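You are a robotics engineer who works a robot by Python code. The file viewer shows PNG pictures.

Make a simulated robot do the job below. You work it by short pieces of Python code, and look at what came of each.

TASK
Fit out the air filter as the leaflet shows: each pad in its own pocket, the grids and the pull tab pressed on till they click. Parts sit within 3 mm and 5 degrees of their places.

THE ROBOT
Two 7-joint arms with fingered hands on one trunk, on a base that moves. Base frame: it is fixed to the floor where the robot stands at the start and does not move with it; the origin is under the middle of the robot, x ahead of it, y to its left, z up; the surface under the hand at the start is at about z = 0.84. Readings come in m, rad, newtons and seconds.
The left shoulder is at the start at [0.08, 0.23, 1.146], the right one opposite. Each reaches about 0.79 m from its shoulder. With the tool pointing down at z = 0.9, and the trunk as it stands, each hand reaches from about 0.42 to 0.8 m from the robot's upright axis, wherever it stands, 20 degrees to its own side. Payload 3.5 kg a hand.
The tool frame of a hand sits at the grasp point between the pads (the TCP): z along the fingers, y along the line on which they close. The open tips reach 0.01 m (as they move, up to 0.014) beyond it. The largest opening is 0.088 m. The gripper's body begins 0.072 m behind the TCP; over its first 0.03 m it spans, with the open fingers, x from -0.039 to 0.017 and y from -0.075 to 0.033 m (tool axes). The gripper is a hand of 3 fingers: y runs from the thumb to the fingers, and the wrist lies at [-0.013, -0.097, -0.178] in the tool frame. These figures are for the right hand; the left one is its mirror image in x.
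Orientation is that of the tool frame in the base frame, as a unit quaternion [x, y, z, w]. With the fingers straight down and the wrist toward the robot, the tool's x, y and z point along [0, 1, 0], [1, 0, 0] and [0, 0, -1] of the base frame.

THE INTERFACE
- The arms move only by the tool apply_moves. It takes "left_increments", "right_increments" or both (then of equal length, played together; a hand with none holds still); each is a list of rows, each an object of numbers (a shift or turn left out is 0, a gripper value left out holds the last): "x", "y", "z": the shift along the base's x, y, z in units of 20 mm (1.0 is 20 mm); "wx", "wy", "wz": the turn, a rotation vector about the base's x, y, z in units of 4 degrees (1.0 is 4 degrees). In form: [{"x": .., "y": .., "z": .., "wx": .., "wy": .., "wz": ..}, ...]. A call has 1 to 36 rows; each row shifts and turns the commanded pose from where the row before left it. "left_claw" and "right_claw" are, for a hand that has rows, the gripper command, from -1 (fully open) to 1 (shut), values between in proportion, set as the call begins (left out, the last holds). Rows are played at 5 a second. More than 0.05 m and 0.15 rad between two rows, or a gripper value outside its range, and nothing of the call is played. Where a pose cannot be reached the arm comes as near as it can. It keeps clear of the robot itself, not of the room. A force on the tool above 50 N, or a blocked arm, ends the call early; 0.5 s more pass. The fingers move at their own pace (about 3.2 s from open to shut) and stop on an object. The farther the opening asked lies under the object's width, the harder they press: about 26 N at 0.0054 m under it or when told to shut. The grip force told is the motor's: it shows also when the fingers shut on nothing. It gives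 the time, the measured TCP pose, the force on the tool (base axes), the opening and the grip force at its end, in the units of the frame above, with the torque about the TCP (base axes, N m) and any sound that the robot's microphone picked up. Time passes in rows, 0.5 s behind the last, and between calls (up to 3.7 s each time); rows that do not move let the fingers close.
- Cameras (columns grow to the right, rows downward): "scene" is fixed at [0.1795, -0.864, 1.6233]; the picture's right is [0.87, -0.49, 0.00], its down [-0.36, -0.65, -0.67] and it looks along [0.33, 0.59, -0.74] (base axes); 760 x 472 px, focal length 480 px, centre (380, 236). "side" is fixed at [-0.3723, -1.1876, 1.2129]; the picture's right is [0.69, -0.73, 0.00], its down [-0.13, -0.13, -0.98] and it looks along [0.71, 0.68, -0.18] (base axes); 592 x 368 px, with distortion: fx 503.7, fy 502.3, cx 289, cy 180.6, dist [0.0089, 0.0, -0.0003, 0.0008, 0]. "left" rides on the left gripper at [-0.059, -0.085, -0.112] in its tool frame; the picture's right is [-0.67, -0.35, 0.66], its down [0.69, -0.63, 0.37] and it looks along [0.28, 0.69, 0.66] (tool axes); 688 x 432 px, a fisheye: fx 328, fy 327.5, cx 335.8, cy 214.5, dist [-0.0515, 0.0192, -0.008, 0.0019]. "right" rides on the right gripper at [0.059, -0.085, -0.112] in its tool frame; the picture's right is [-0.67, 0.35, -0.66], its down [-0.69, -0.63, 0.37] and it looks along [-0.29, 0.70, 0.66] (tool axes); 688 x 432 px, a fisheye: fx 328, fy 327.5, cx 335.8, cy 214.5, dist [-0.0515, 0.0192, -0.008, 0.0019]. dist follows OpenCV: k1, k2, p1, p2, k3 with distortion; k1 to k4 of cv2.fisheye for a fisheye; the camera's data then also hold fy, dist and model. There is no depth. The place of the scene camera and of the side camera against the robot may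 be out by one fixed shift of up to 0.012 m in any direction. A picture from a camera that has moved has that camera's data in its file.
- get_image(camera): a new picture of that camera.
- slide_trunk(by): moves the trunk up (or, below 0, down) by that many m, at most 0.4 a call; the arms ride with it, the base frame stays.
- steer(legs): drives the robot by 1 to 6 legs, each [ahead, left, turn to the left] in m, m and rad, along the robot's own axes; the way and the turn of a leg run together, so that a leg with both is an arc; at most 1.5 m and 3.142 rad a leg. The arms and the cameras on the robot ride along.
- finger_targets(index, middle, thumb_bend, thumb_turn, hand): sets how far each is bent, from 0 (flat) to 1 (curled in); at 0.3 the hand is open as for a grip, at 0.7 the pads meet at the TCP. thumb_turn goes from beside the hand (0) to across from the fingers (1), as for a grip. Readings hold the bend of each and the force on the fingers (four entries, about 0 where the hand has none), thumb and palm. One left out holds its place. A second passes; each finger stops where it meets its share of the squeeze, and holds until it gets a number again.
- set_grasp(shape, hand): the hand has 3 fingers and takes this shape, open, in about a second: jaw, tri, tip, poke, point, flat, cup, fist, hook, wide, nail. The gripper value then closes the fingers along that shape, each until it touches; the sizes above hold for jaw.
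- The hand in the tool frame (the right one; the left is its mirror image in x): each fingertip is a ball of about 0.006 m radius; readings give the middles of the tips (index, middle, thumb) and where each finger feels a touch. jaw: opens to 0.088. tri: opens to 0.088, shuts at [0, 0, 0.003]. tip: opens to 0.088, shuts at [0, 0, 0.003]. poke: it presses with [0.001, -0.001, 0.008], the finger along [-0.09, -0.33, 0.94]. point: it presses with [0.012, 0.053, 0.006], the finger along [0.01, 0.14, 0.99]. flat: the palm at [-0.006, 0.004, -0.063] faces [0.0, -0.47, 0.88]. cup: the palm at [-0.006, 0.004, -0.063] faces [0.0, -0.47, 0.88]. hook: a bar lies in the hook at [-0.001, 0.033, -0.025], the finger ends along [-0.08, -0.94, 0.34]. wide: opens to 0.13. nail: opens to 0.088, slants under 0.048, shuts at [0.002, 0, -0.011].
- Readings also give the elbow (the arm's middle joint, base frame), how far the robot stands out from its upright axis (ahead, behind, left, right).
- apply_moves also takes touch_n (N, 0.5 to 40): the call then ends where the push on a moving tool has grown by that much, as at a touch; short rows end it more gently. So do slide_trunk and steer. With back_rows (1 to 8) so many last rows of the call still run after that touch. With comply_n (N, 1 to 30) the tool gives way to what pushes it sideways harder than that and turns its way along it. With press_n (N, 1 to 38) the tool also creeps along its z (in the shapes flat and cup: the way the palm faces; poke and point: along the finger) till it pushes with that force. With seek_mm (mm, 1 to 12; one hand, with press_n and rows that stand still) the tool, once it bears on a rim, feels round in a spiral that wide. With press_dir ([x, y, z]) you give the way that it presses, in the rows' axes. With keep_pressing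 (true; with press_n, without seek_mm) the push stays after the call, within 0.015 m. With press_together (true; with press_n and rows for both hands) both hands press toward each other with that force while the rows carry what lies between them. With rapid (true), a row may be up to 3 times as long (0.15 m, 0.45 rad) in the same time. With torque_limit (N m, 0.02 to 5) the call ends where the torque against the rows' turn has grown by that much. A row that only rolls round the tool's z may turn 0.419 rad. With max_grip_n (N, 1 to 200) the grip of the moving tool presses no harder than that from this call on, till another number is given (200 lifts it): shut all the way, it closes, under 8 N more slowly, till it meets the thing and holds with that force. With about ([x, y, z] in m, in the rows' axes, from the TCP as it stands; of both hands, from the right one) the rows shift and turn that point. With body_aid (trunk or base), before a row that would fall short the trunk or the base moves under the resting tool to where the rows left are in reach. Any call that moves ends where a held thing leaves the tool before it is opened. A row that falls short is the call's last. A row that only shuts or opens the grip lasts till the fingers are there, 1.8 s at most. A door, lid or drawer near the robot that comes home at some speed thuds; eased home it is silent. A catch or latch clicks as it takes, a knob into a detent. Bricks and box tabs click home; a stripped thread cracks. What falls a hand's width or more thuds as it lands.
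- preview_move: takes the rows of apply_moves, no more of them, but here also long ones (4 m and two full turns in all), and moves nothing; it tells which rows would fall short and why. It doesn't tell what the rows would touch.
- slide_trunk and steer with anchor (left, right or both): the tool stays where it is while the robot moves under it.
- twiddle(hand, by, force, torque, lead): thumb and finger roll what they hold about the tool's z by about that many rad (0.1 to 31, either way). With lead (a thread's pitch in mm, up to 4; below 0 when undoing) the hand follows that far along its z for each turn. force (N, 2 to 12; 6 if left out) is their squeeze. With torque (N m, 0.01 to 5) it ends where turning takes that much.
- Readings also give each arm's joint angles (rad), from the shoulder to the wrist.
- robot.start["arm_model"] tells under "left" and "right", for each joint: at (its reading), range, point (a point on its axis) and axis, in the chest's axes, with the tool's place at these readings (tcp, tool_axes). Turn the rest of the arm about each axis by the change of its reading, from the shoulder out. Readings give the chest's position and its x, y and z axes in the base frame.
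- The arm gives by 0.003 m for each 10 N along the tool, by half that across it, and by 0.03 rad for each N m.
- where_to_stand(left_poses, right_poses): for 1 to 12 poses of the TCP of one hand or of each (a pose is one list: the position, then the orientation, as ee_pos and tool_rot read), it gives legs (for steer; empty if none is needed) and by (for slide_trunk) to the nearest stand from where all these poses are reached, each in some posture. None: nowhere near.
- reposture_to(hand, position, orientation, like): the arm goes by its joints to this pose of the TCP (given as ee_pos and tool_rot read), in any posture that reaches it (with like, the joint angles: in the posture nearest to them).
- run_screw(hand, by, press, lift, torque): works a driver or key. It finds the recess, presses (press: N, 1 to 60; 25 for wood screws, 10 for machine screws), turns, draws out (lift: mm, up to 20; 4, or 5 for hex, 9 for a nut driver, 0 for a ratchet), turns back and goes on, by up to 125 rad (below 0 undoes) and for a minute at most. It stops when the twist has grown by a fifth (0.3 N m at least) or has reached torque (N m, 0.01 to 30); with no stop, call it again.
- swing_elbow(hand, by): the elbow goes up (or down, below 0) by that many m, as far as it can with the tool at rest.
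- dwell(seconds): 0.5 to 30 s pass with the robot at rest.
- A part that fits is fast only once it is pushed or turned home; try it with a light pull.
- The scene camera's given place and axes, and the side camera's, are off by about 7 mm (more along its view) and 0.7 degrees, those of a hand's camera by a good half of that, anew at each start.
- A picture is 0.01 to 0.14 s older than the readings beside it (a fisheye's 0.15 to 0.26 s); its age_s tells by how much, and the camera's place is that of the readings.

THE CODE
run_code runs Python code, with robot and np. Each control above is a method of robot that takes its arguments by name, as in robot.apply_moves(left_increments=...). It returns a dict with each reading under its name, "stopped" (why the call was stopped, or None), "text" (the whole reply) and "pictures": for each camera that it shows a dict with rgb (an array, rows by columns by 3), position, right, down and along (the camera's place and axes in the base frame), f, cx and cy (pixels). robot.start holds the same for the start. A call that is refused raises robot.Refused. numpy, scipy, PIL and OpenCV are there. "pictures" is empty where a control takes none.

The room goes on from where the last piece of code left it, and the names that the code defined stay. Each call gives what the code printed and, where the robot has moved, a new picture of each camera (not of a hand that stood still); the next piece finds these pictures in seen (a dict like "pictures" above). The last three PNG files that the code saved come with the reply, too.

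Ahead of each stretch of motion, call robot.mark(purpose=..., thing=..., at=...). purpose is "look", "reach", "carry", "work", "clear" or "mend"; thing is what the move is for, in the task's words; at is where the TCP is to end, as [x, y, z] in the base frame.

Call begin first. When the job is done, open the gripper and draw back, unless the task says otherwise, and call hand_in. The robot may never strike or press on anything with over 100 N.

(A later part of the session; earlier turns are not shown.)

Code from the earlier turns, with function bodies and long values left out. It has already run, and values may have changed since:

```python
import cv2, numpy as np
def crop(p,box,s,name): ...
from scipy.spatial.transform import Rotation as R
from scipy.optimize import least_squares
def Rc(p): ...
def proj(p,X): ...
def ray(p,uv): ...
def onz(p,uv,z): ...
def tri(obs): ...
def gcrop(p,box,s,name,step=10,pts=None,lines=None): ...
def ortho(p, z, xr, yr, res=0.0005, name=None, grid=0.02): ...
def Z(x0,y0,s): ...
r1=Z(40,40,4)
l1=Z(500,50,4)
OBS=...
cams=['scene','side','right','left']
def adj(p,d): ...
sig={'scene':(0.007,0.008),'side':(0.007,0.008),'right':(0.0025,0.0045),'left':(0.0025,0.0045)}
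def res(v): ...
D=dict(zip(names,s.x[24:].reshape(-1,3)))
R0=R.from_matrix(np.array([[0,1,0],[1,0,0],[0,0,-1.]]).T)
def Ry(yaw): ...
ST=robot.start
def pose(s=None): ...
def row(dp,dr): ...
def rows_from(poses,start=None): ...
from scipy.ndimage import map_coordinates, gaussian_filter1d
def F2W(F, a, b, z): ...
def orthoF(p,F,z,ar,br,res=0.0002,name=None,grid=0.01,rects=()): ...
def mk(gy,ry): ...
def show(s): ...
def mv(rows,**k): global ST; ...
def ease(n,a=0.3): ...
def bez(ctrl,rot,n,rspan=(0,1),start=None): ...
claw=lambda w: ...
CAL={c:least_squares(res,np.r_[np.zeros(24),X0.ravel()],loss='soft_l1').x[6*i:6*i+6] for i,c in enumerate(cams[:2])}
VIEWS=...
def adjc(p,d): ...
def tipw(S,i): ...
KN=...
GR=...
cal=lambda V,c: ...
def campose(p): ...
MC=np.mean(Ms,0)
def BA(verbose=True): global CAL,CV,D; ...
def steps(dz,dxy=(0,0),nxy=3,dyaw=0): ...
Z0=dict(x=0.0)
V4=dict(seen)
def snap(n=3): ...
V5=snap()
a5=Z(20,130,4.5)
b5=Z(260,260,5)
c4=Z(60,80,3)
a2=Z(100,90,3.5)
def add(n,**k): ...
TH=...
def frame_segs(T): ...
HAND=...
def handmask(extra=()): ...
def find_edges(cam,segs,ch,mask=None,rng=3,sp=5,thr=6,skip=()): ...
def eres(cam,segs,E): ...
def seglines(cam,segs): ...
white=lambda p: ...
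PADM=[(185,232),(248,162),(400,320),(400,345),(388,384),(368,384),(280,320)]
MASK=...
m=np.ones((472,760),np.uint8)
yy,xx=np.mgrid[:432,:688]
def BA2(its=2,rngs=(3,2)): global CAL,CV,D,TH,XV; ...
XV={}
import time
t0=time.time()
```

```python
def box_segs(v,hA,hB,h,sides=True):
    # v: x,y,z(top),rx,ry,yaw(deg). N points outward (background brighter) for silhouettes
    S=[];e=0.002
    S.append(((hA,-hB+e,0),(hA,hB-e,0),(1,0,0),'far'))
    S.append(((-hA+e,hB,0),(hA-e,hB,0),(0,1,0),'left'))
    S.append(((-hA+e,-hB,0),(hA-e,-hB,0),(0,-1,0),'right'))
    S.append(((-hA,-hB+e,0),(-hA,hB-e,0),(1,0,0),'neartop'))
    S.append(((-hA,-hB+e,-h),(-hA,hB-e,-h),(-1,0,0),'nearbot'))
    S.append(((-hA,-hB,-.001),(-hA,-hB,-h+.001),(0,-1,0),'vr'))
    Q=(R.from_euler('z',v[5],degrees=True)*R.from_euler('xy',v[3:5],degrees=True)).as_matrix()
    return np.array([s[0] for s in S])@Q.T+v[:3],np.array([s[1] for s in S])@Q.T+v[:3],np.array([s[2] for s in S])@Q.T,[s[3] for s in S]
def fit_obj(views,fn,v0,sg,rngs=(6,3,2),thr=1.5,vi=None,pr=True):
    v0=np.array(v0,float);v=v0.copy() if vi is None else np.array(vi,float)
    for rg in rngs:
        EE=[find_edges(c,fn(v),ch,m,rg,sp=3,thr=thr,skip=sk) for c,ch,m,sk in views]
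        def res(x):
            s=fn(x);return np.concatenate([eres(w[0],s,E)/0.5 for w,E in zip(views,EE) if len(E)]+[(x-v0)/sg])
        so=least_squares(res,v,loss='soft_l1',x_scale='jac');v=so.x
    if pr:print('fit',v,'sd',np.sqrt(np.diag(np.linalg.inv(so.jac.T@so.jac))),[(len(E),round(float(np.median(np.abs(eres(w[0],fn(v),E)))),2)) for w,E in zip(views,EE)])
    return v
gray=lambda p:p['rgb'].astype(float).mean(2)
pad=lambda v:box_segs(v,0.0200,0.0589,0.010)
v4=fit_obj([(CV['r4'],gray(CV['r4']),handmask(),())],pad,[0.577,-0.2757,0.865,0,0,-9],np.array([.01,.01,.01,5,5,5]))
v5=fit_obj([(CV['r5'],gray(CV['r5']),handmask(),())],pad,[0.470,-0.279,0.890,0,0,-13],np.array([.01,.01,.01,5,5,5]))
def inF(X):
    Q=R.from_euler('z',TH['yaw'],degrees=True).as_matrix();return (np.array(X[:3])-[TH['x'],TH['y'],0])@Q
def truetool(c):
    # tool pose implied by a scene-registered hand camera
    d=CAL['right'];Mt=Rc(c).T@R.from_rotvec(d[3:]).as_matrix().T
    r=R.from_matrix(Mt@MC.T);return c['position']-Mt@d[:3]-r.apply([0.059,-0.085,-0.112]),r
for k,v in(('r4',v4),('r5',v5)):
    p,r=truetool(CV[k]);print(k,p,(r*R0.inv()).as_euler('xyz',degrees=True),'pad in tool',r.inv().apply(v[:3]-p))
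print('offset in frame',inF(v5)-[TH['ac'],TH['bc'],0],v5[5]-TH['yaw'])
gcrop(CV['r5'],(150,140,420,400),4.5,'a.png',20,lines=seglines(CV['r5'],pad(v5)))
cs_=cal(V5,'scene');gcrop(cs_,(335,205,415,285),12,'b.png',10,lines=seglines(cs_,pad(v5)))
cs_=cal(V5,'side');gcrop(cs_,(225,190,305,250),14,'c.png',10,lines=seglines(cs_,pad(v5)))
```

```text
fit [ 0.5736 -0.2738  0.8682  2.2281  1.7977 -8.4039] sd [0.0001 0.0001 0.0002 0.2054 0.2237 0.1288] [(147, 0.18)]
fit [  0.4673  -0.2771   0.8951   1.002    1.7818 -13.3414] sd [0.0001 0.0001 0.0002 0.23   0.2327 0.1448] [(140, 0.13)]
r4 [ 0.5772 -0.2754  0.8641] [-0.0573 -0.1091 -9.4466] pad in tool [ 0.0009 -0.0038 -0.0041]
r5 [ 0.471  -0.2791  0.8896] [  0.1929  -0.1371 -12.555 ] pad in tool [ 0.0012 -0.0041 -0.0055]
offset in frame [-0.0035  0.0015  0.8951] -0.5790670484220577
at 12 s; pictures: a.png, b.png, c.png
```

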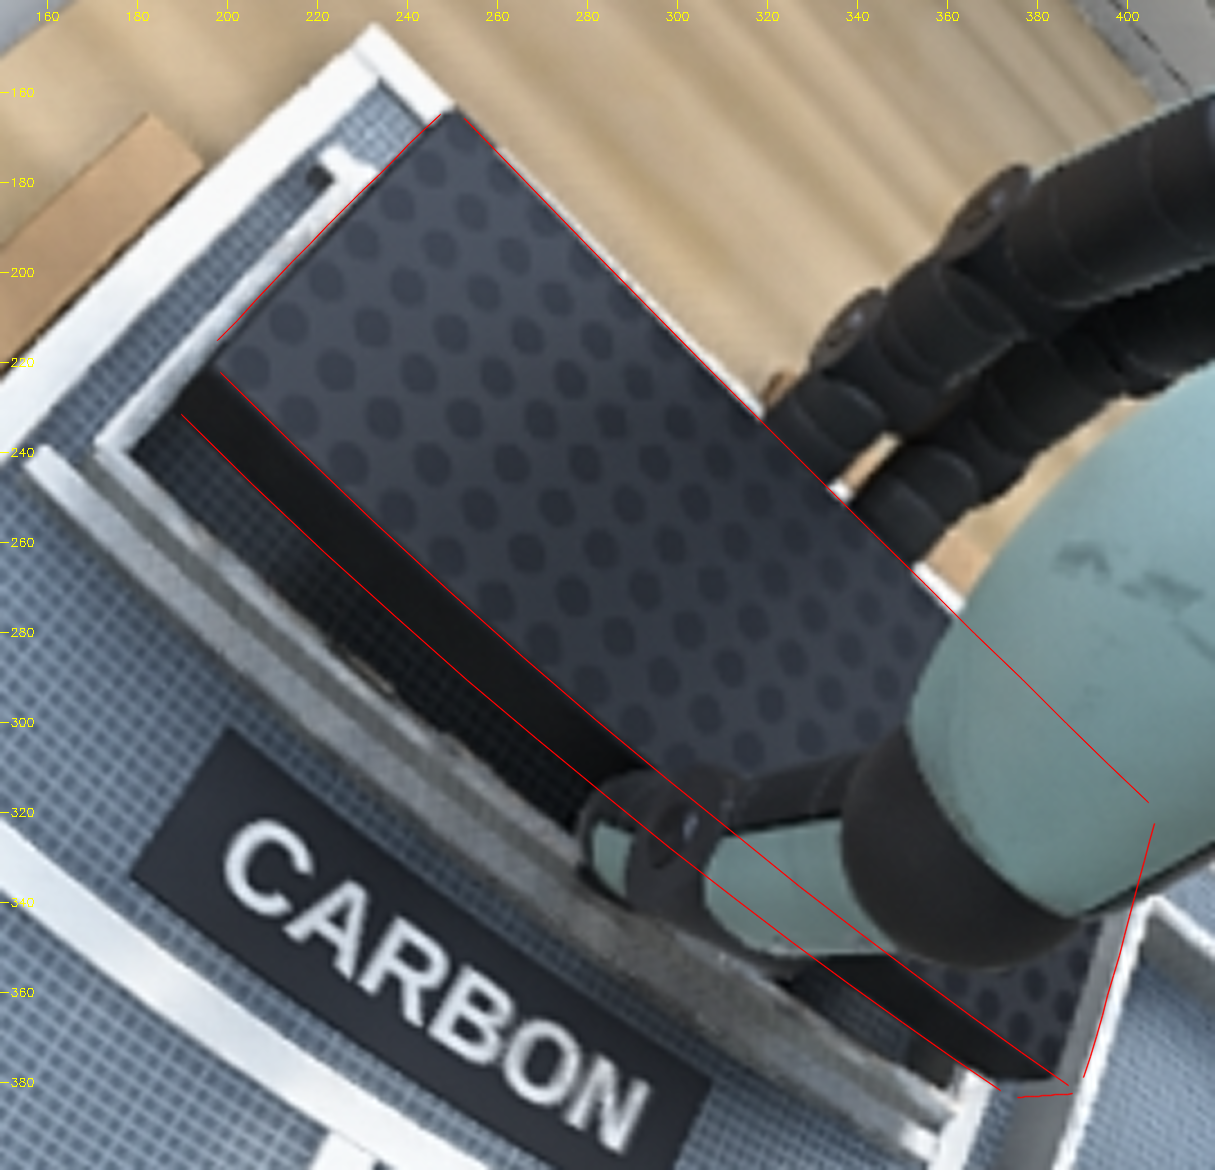

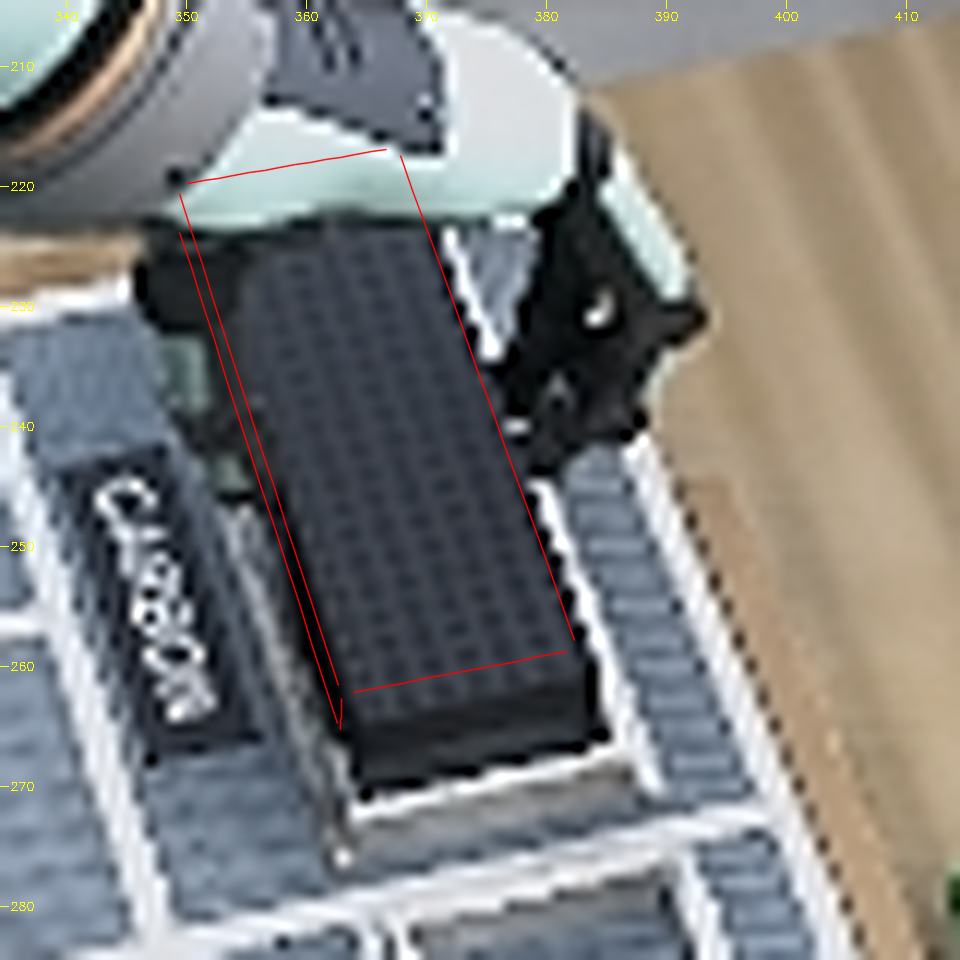

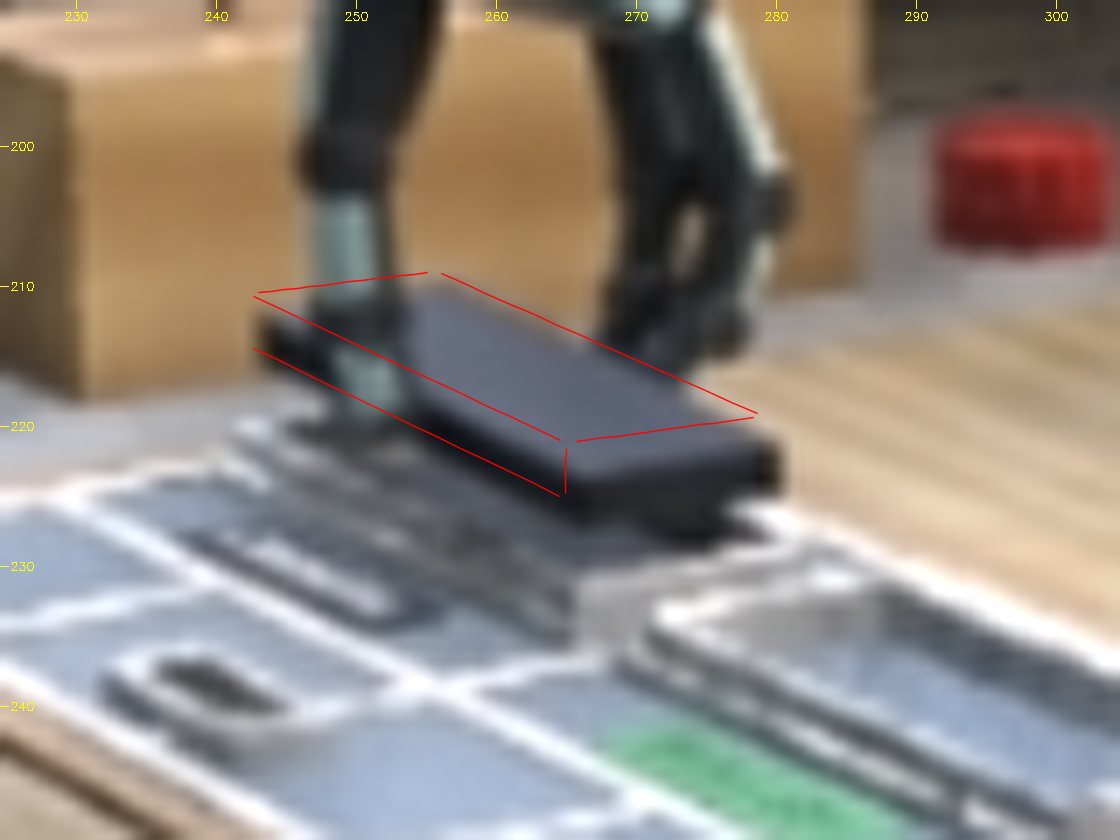

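```python
def o2w(v,X):
    Q=(R.from_euler('z',v[5],degrees=True)*R.from_euler('xy',v[3:5],degrees=True)).as_matrix();return np.array(X,float)@Q.T+v[:3]
def fit_obj(views,fn,v0,sg,rngs=(2,1.5),thr=1.5,vi=None,pts=(),pr=True):
    v0=np.array(v0,float);v=v0.copy() if vi is None else np.array(vi,float);sg=np.array(sg,float)
    def pres(x): return [(proj(c,o2w(x,X(x) if callable(X) else X))[0]-uv)/s_ for c,X,uv,s_ in pts]+[(x-v0)/sg]
    if pts:
        v=least_squares(lambda x:np.concatenate(pres(x)),v,x_scale='jac').x
        if pr:print('pts fit',v,[np.round(a*p[3],1).tolist() for a,p in zip(pres(v),pts)])
    for rg in rngs:
        EE=[find_edges(c,fn(v),ch,m,rg,sp=4,thr=thr,skip=sk) for c,ch,m,sk in views]
        def res(x):
            s=fn(x);return np.concatenate([eres(w[0],s,E)/0.8 for w,E in zip(views,EE) if len(E)]+pres(x))
        so=least_squares(res,v,loss='soft_l1',x_scale='jac');v=so.x
    if pr and rngs:print('fit',v,'sd',np.sqrt(np.diag(np.linalg.inv(so.jac.T@so.jac))),[(len(E),round(float(np.median(np.abs(eres(w[0],fn(v),E)))),2)) for w,E in zip(views,EE)])
    return v
hA,hB,hh=0.0202,0.0592,0.0103
pad=lambda v:box_segs(v,hA,hB,hh)
c=CV['r4']
v4=fit_obj([(c,gray(c),handmask(),())],pad,[0.577,-0.2757,0.865,0,0,-9],[.01,.01,.01,5,5,5],pts=[(c,(hA,hB,0),c4(566,258),.5),(c,(-hA,hB,0),c4(407,429),.5),(c,(-hA,hB,-hh),c4(382,457),.5),(c,(-hA,-hB,0),c4(980,898),.5),(c,(-hA,-hB,-hh),c4(935,901),.5)])
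c=CV['r5'];sc=cal(V5,'scene');sd=cal(V5,'side');zs=Z(335,205,12);zd=Z(225,190,14)
v5=fit_obj([(c,gray(c),handmask(),('nearbot',))],pad,[0.470,-0.279,0.890,0,0,-13],[.01,.01,.01,5,5,5],pts=[(c,(hA,hB,0),a5(1037,151),.5),(c,(-hA,hB,0),a5(795,409),.5),(c,(-hA,-hB,0),b5(620,597),.5),
 (sc,(-hA,-hB,0),zs(352,725),.5),(sc,(hA,-hB,0),zs(594,672),.5),(sd,(-hA,-hB,0),zd(577,478),.5),(sd,(hA,-hB,0),zd(782,440),.5),(sd,(-hA,hB,0),zd(257,312),.5),(sd,(hA,hB,0),zd(440,283),.5)])
for k,v in(('r4',v4),('r5',v5)):
    p,r=truetool(CV[k]);print(k,p,'pad in tool',r.inv().apply(v[:3]-p))
print('offset in frame',inF(v5)-[TH['ac'],TH['bc'],0],v5[5]-TH['yaw'])
gcrop(CV['r5'],(150,140,420,400),4.5,'a.png',20,lines=seglines(CV['r5'],pad(v5)))
gcrop(sc,(335,205,415,285),12,'b.png',10,lines=seglines(sc,pad(v5)))
```

```text
pts fit [ 0.5753 -0.275   0.8655  0.9163  1.2906 -9.296 ] [[-0.1, 0.0], [0.0, 0.1], [0.0, -0.1], [-0.0, 0.0], [0.0, -0.0]]
fit [ 0.5746 -0.2744  0.8668  1.607   1.3771 -8.7757] sd [0.0002 0.0001 0.0003 0.3362 0.3645 0.1988] [(110, 0.19)]
pts fit [  0.4693  -0.2784   0.8911   2.4883   0.6468 -12.6857] [[0.1, 0.1], [-0.2, -0.0], [-0.1, 0.3], [0.7, -0.4], [0.3, -0.3], [0.5, -0.2], [-0.1, 0.2], [0.0, -0.3], [0.4, -0.2]]
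fit [  0.4696  -0.2779   0.8913   1.8281   0.3386 -13.0766] sd [0.0002 0.0001 0.0003 0.4211 0.4338 0.2626] [(79, 0.12)]
r4 [ 0.5772 -0.2754  0.8641] pad in tool [ 0.0005 -0.0027 -0.0027]
r5 [ 0.471  -0.2791  0.8896] pad in tool [ 0.0009 -0.0016 -0.0017]
offset in frame [-0.001   0.0012  0.8913] -0.3142900939587534
at 12 s; pictures: a.png, b.png
```

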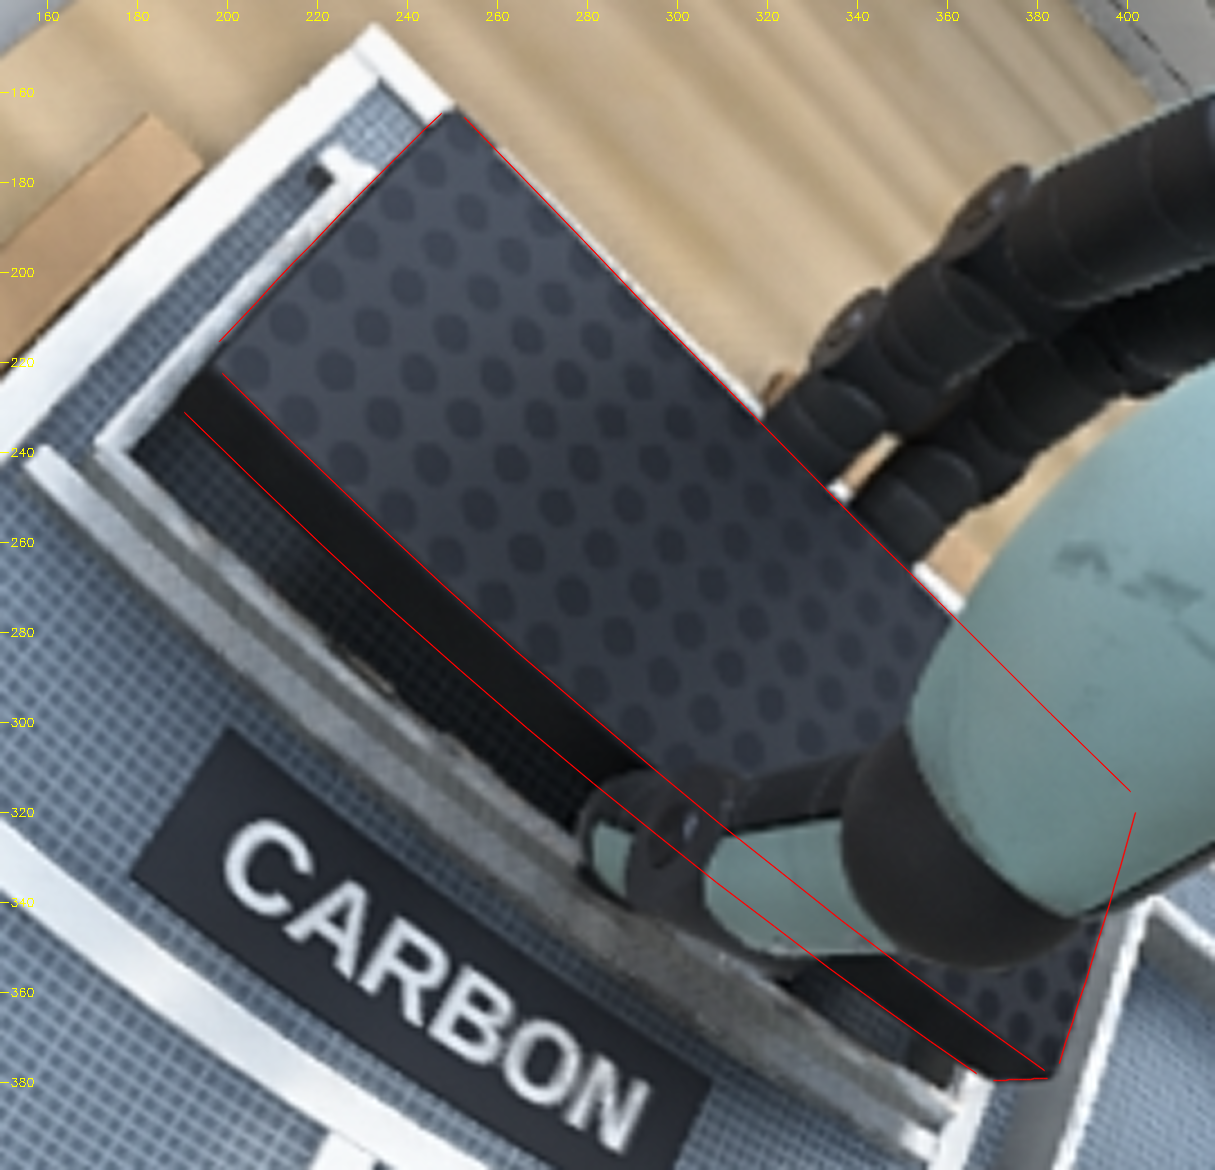

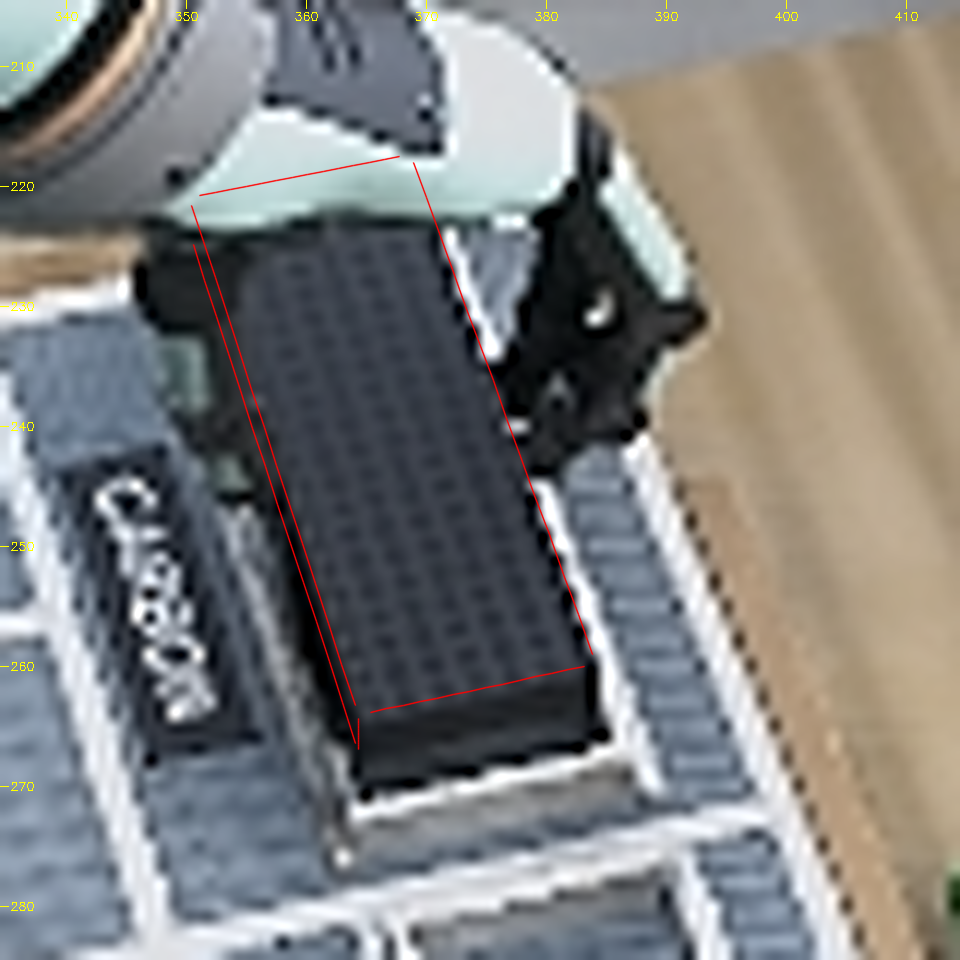

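```python
def Fd(a,b,z=0): return R.from_euler('z',TH['yaw'],degrees=True).apply([a,b,z])
def fsteps(dz,da=0,db=0,rot=(0,0,0),n=2):
    rows=[]
    for i,d in enumerate(dz):
        k=1/n if i<n else 0
        rows.append(row(Fd(da*k,db*k,d)/1000,np.radians(Fd(*rot)*k)))
    return rows
def locate(V,extra=(),skip=('po11','po-11'),rngs=(7,3,2),pr=True):
    c0=cal(V,'right');sg=frame_segs(TH);m=handmask(extra);ch=white(c0);d=np.zeros(6)
    for rg in rngs:
        E=find_edges(adj(c0,d),sg,ch,m,rg,skip=tuple(skip)+(('p','led','so') if rg>4 else ()))
        so=least_squares(lambda x:np.r_[eres(adj(c0,x),sg,E)/0.6,x/np.array([.002]*3+[.003]*3)],d,loss='cauchy' if rg<5 else 'soft_l1',x_scale='jac');d=so.x
    c=adj(c0,d);p,r=truetool(c)
    if pr:print('cam corr',d,len(E),round(float(np.median(np.abs(eres(c,sg,E)))),2),'tool',p,np.round((r*R0.inv()).as_euler('xyz',degrees=True),2))
    return c
def carry_over(v,c1,c2):
    Q=R.from_euler('z',v[5],degrees=True)*R.from_euler('xy',v[3:5],degrees=True)
    M=R.from_matrix(Rc(c2).T@Rc(c1));p=c2['position']+M.apply(v[:3]-c1['position'])
    return np.r_[p,(M*Q).as_euler('xyz',degrees=True),v[6:]]
s=mv(fsteps([-3,-3,-2,-1.5],1.1,-1.0,(-1.6,0,0.1)),touch_n=3)
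V6=snap();c6=locate(V6,[PADM]);v6=carry_over(v5,CV['r5'],c6)
print('offset in frame',inF(v6)-[TH['ac'],TH['bc'],0],v6[3:5],v6[5]-TH['yaw'])
gcrop(c6,(130,120,420,400),4,'a.png',20,lines=seglines(c6,pad(v6))+seglines(c6,frame_segs(TH)))
```

```text
t 13.5 pos [ 0.4743 -0.2807  0.8786] rpy [ -1.4    0.09 -12.59] F [0.5, 0.6, 0.0] T [-0.02, -0.01, -0.02] w 0.0364 gf 10.2 stopped None
  tips [[0.0052, 0.0222, 0.003], [-0.0086, 0.0219, 0.0037], [0.0006, -0.0281, 0.0017]] ff [5.4, 3.8, 0.1, 0.0, 9.1, 0.0]
  > right joints allow a turn about the tool's z of: [0.698, -0.698]
cam corr [ 0.0009 -0.0001  0.0013  0.0019  0.0025 -0.0008] 494 0.11 tool [ 0.4723 -0.2814  0.88  ] [ -1.47   0.04 -12.71]
offset in frame [ 0.0007 -0.0007  0.8817] [0.1623 0.4968] -0.48163835206949557
at 13 s; pictures: scene, right, side, a.png
```

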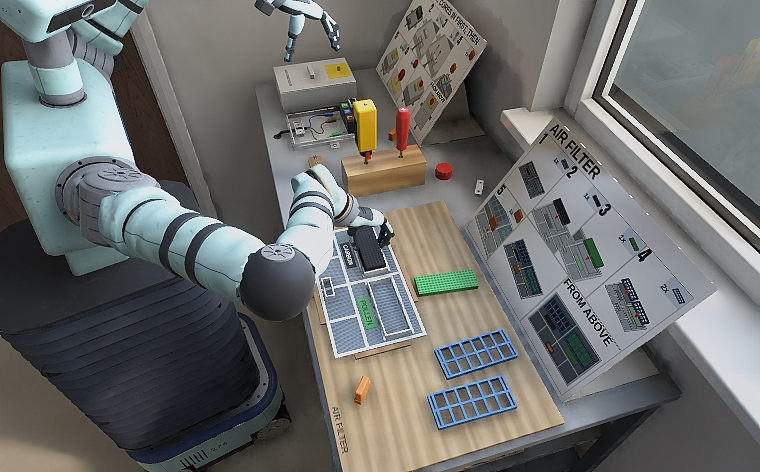

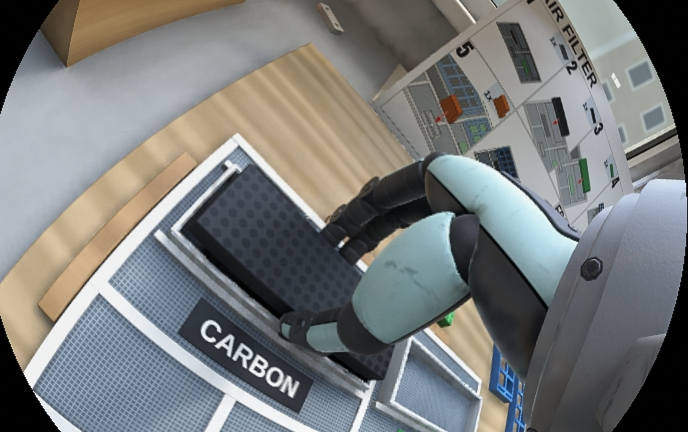

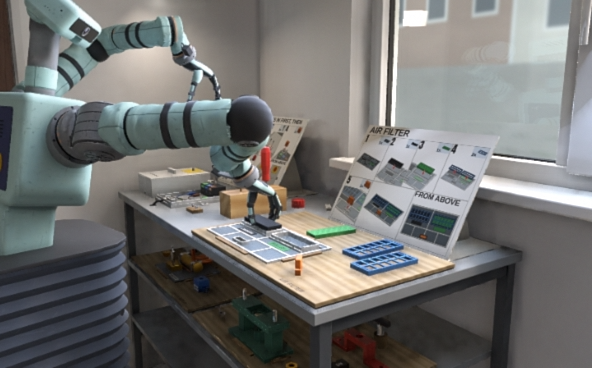

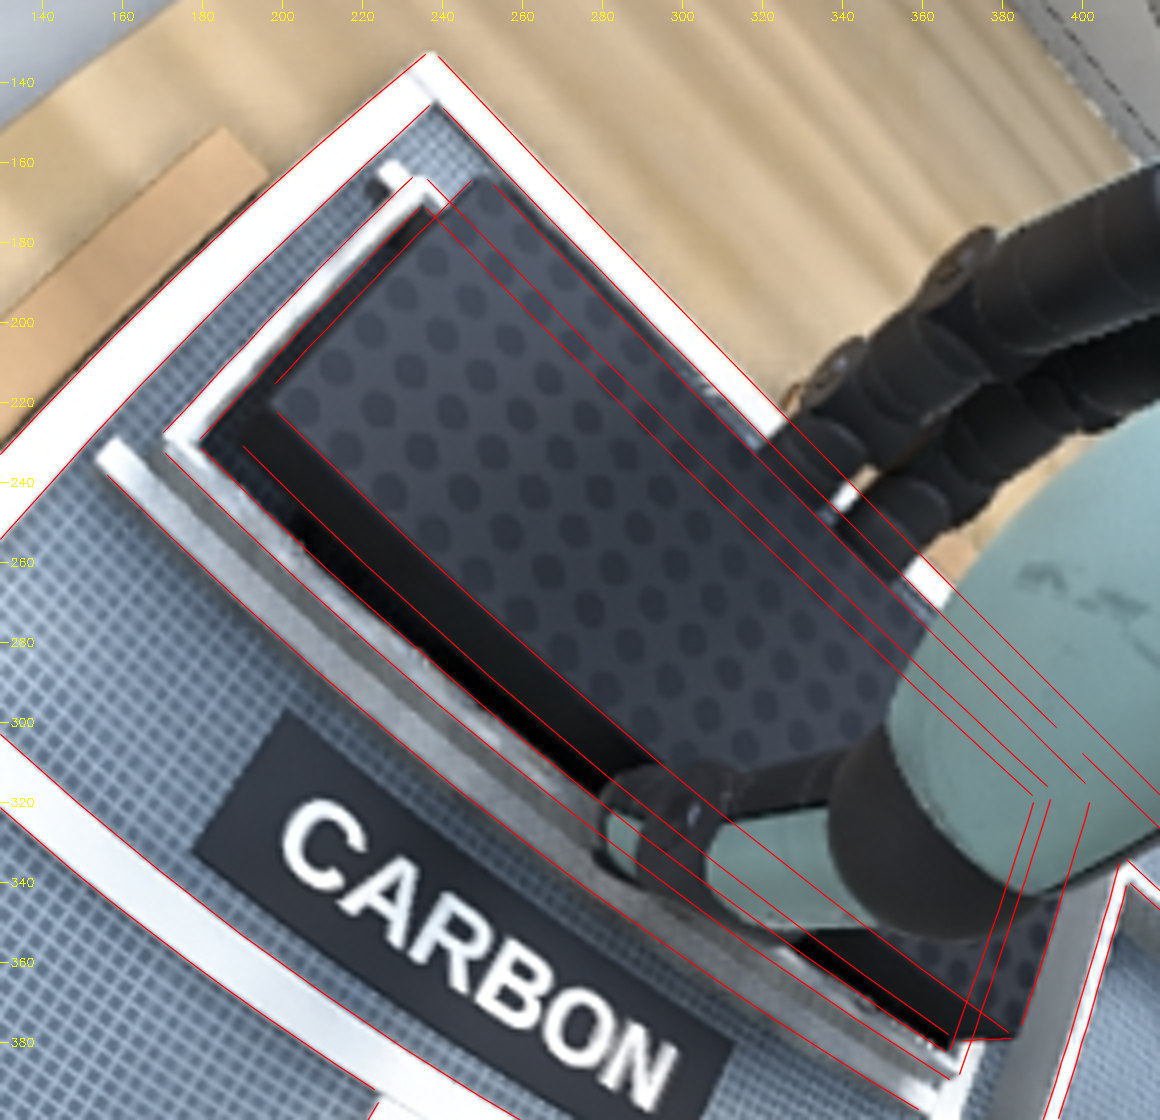

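```python
s=mv(fsteps([-1,-1,-1,-1,-1],-0.5,0.5,(0,0,0.2),n=1),touch_n=2.5)
V7=snap();c7=locate(V7,[PADM]);v7=carry_over(v5,CV['r5'],c7)
print('offset in frame',inF(v7)-[TH['ac'],TH['bc'],0],v7[3:5],v7[5]-TH['yaw'])
gcrop(c7,(130,120,420,400),4,'a.png',20,lines=seglines(c7,pad(v7)))
```

```text
t 14.7 pos [ 0.4739 -0.2807  0.8775] rpy [ -1.47   0.   -12.5 ] F [-0.2, 0.7, 0.3] T [0.01, -0.01, -0.01] w 0.0353 gf 9.5 stopped stopped in row 4 (right hand): the force on the tool changed by as much as was asked; the commanded pose now lies on the row's line, as far along as the tool got
  tips [[0.0052, 0.0216, 0.005], [-0.0091, 0.0205, 0.0035], [0.0005, -0.0282, 0.0027]] ff [5.8, 4.5, 0.0, 0.0, 10.2, 0.0]
  > right joints allow a turn about the tool's z of: [0.698, -0.698]
  > stopped in row 4 (right hand): the force on the tool changed by as much as was asked; the commanded pose now lies on the row's line, as far along as the tool got
cam corr [-0.0006 -0.0002  0.0008 -0.0008  0.003  -0.001 ] 480 0.09 tool [ 0.472  -0.2807  0.8786] [ -1.52   0.02 -12.73]
offset in frame [ 0.0002 -0.0001  0.8803] [0.1123 0.4752] -0.5060752761016847
at 15 s; pictures: scene, side, a.png
```

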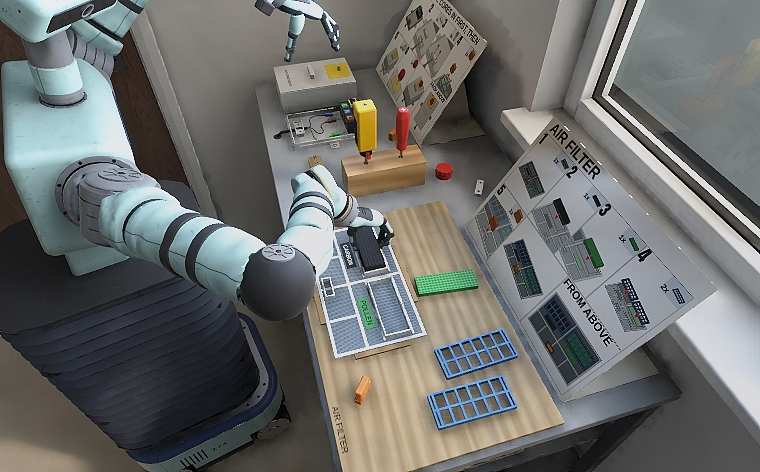

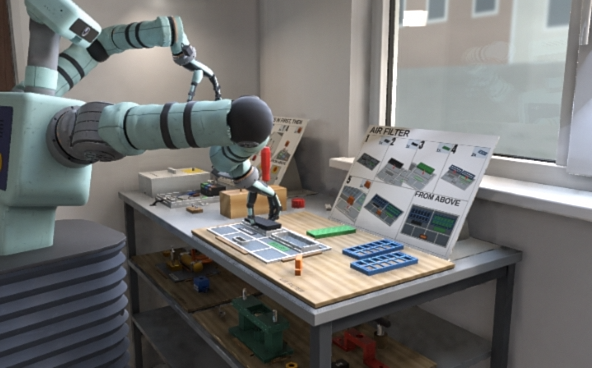

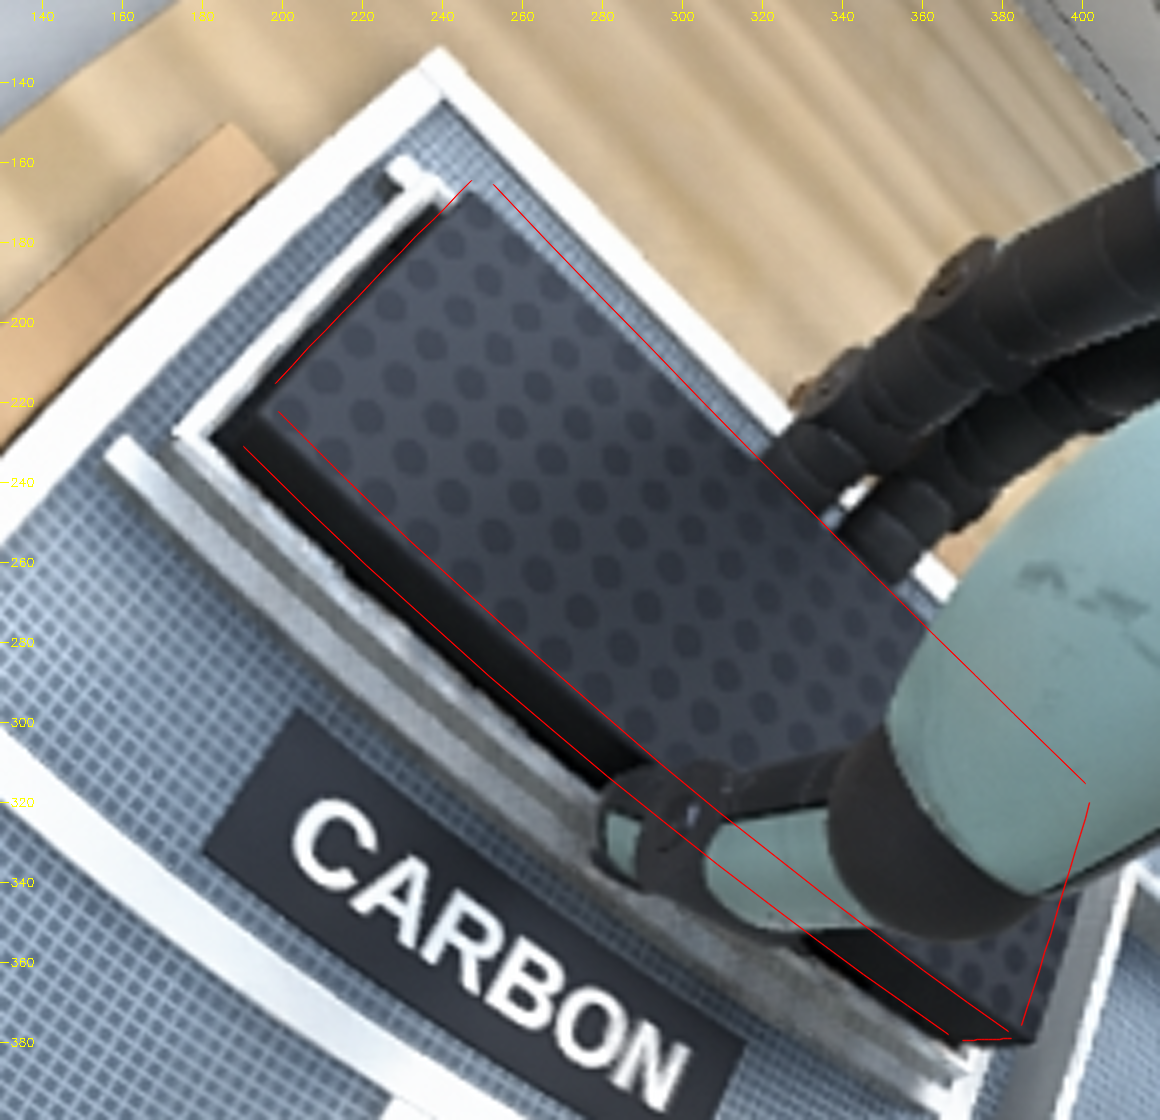

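```python
z7=Z(130,120,4);c=c7
v7=fit_obj([(c,gray(c),handmask(),('nearbot','left'))],pad,v7,[.002,.002,.001,5,2,5],pts=[(c,(hA,hB,0),z7(468,186),.5),(c,(-hA,hB,0),z7(257,411),.5),(c,(-hA,-hB,0),z7(1031,1041),.5)])
print('offset in frame',inF(v7)-[TH['ac'],TH['bc'],0],v7[3:5],v7[5]-TH['yaw'])
for X in[(hA,hB,-hh),(-hA,hB,-hh),(hA,-hB,-hh),(-hA,-hB,-hh)]:print(inF(o2w(v7,X))-[TH['ac'],TH['bc'],TH['zp']])
sc=cal(V7,'scene');sd=cal(V7,'side')
gcrop(sc,(335,205,415,285),12,'a.png',10,lines=seglines(sc,pad(v7)));gcrop(sd,(225,190,305,250),14,'b.png',10,lines=seglines(sd,pad(v7)))
im=(255*(c7['rgb']/255.)**0.6).astype(np.uint8);gcrop(im,(320,340,410,410),12,'c.png',10)
```

```text
pts fit [  0.4698  -0.2797   0.8803  -1.4241   1.9475 -12.9586] [[0.2, 0.0], [-0.1, 0.0], [-0.0, -0.1]]
fit [  0.47    -0.2798   0.8805  -2.4635   0.7198 -13.4225] sd [0.0003 0.0002 0.0004 0.5623 0.6004 0.3055] [(64, 0.1)]
offset in frame [-0.0002 -0.0005  0.8805] [-2.4635  0.7198] -0.6601838485979883
[ 0.0205  0.0579 -0.0023]
[-0.0199  0.0584 -0.0018]
[ 0.0192 -0.0604  0.0028]
[-0.0212 -0.0599  0.0033]
at 15 s; pictures: a.png, b.png, c.png
```

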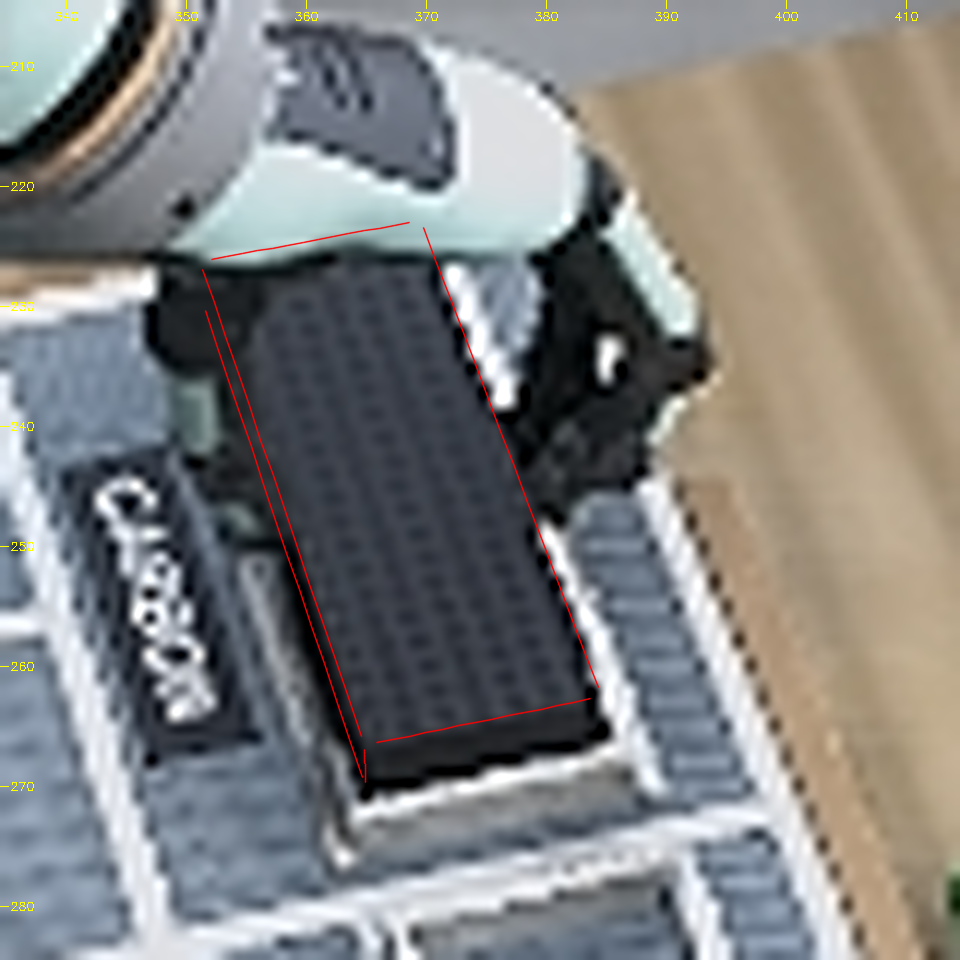

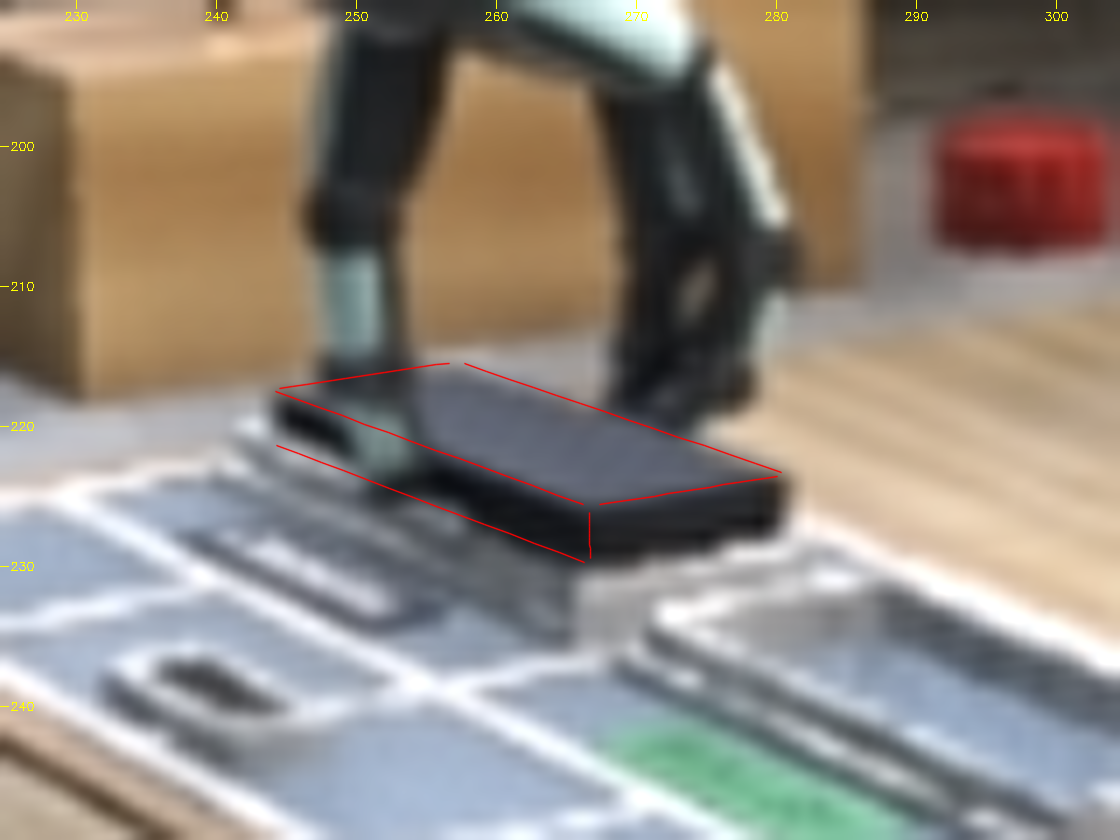

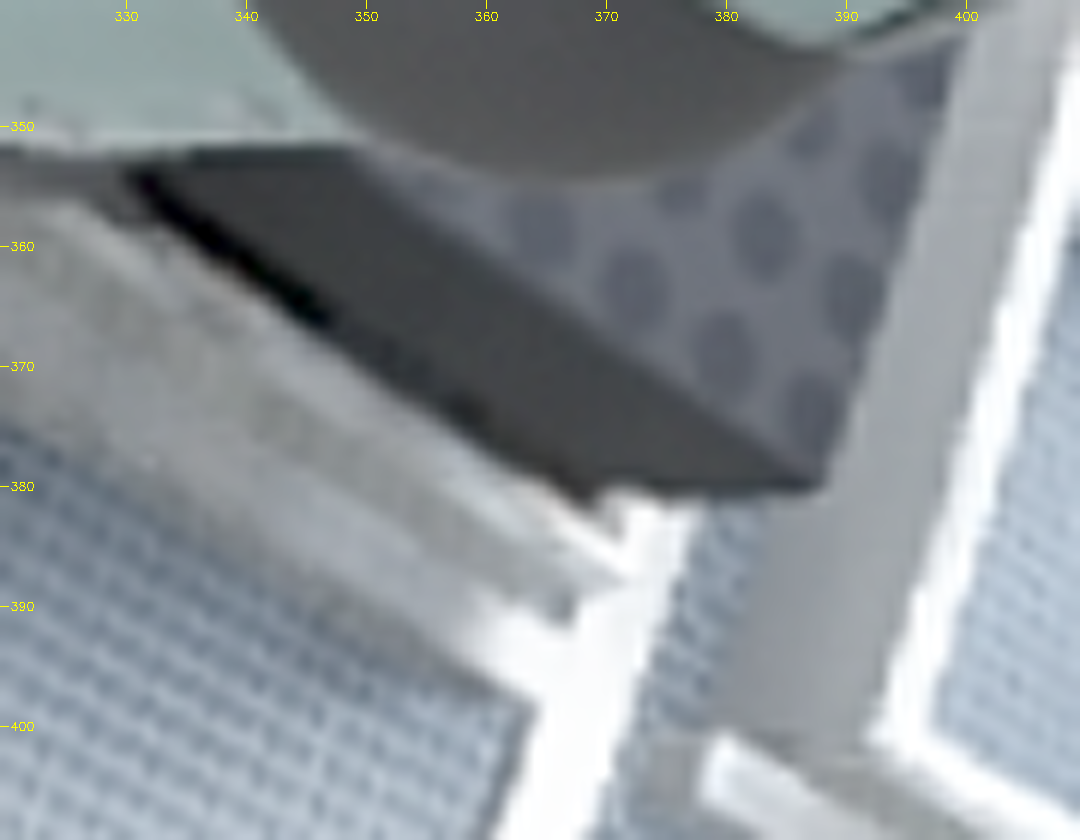

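```python
s=mv(fsteps([0],0.2,0.9,n=1))
robot.mark(purpose='clear',thing='black carbon pad',at=[0.474,-0.280,0.895])
s=mv([Z0,Z0,Z0]+steps([3,7,7]),right_claw=claw(0.058))
V8=snap();c8=locate(V8,[PADM])
gcrop(c8,(120,130,420,420),4,'a.png',20)
```

```text
t 15.1 pos [ 0.474  -0.2792  0.8781] rpy [ -1.47   0.   -12.59] F [1.1, -0.9, 2.0] T [-0.06, -0.04, -0.01] w 0.0354 gf 9.9 stopped None
  tips [[0.0052, 0.0216, 0.005], [-0.0091, 0.0205, 0.0035], [0.0005, -0.0282, 0.0027]] ff [5.9, 5.9, 0.0, 0.0, 9.9, 0.1]
  > right joints allow a turn about the tool's z of: [0.698, -0.698]
t 17.5 pos [ 0.4735 -0.2802  0.8938] rpy [ -1.47   0.   -12.5 ] F [0.4, 0.1, 0.3] T [-0.02, 0.03, 0.0] w 0.0595 gf 0.1 stopped None
  tips [[0.0056, 0.0354, 0.0044], [-0.0102, 0.035, 0.0028], [-0.0001, -0.0355, 0.0035]] ff [0.0, 0.0, 0.0, 0.0, 0.0, 0.1]
  > right joints allow a turn about the tool's z of: [0.698, -2.793]
cam corr [-0.0002  0.0002 -0.0034  0.0026  0.0021 -0.0026] 449 0.08 tool [ 0.4722 -0.2794  0.891 ] [ -1.45   0.06 -12.73]
at 17 s; pictures: scene, right, side, a.png
```

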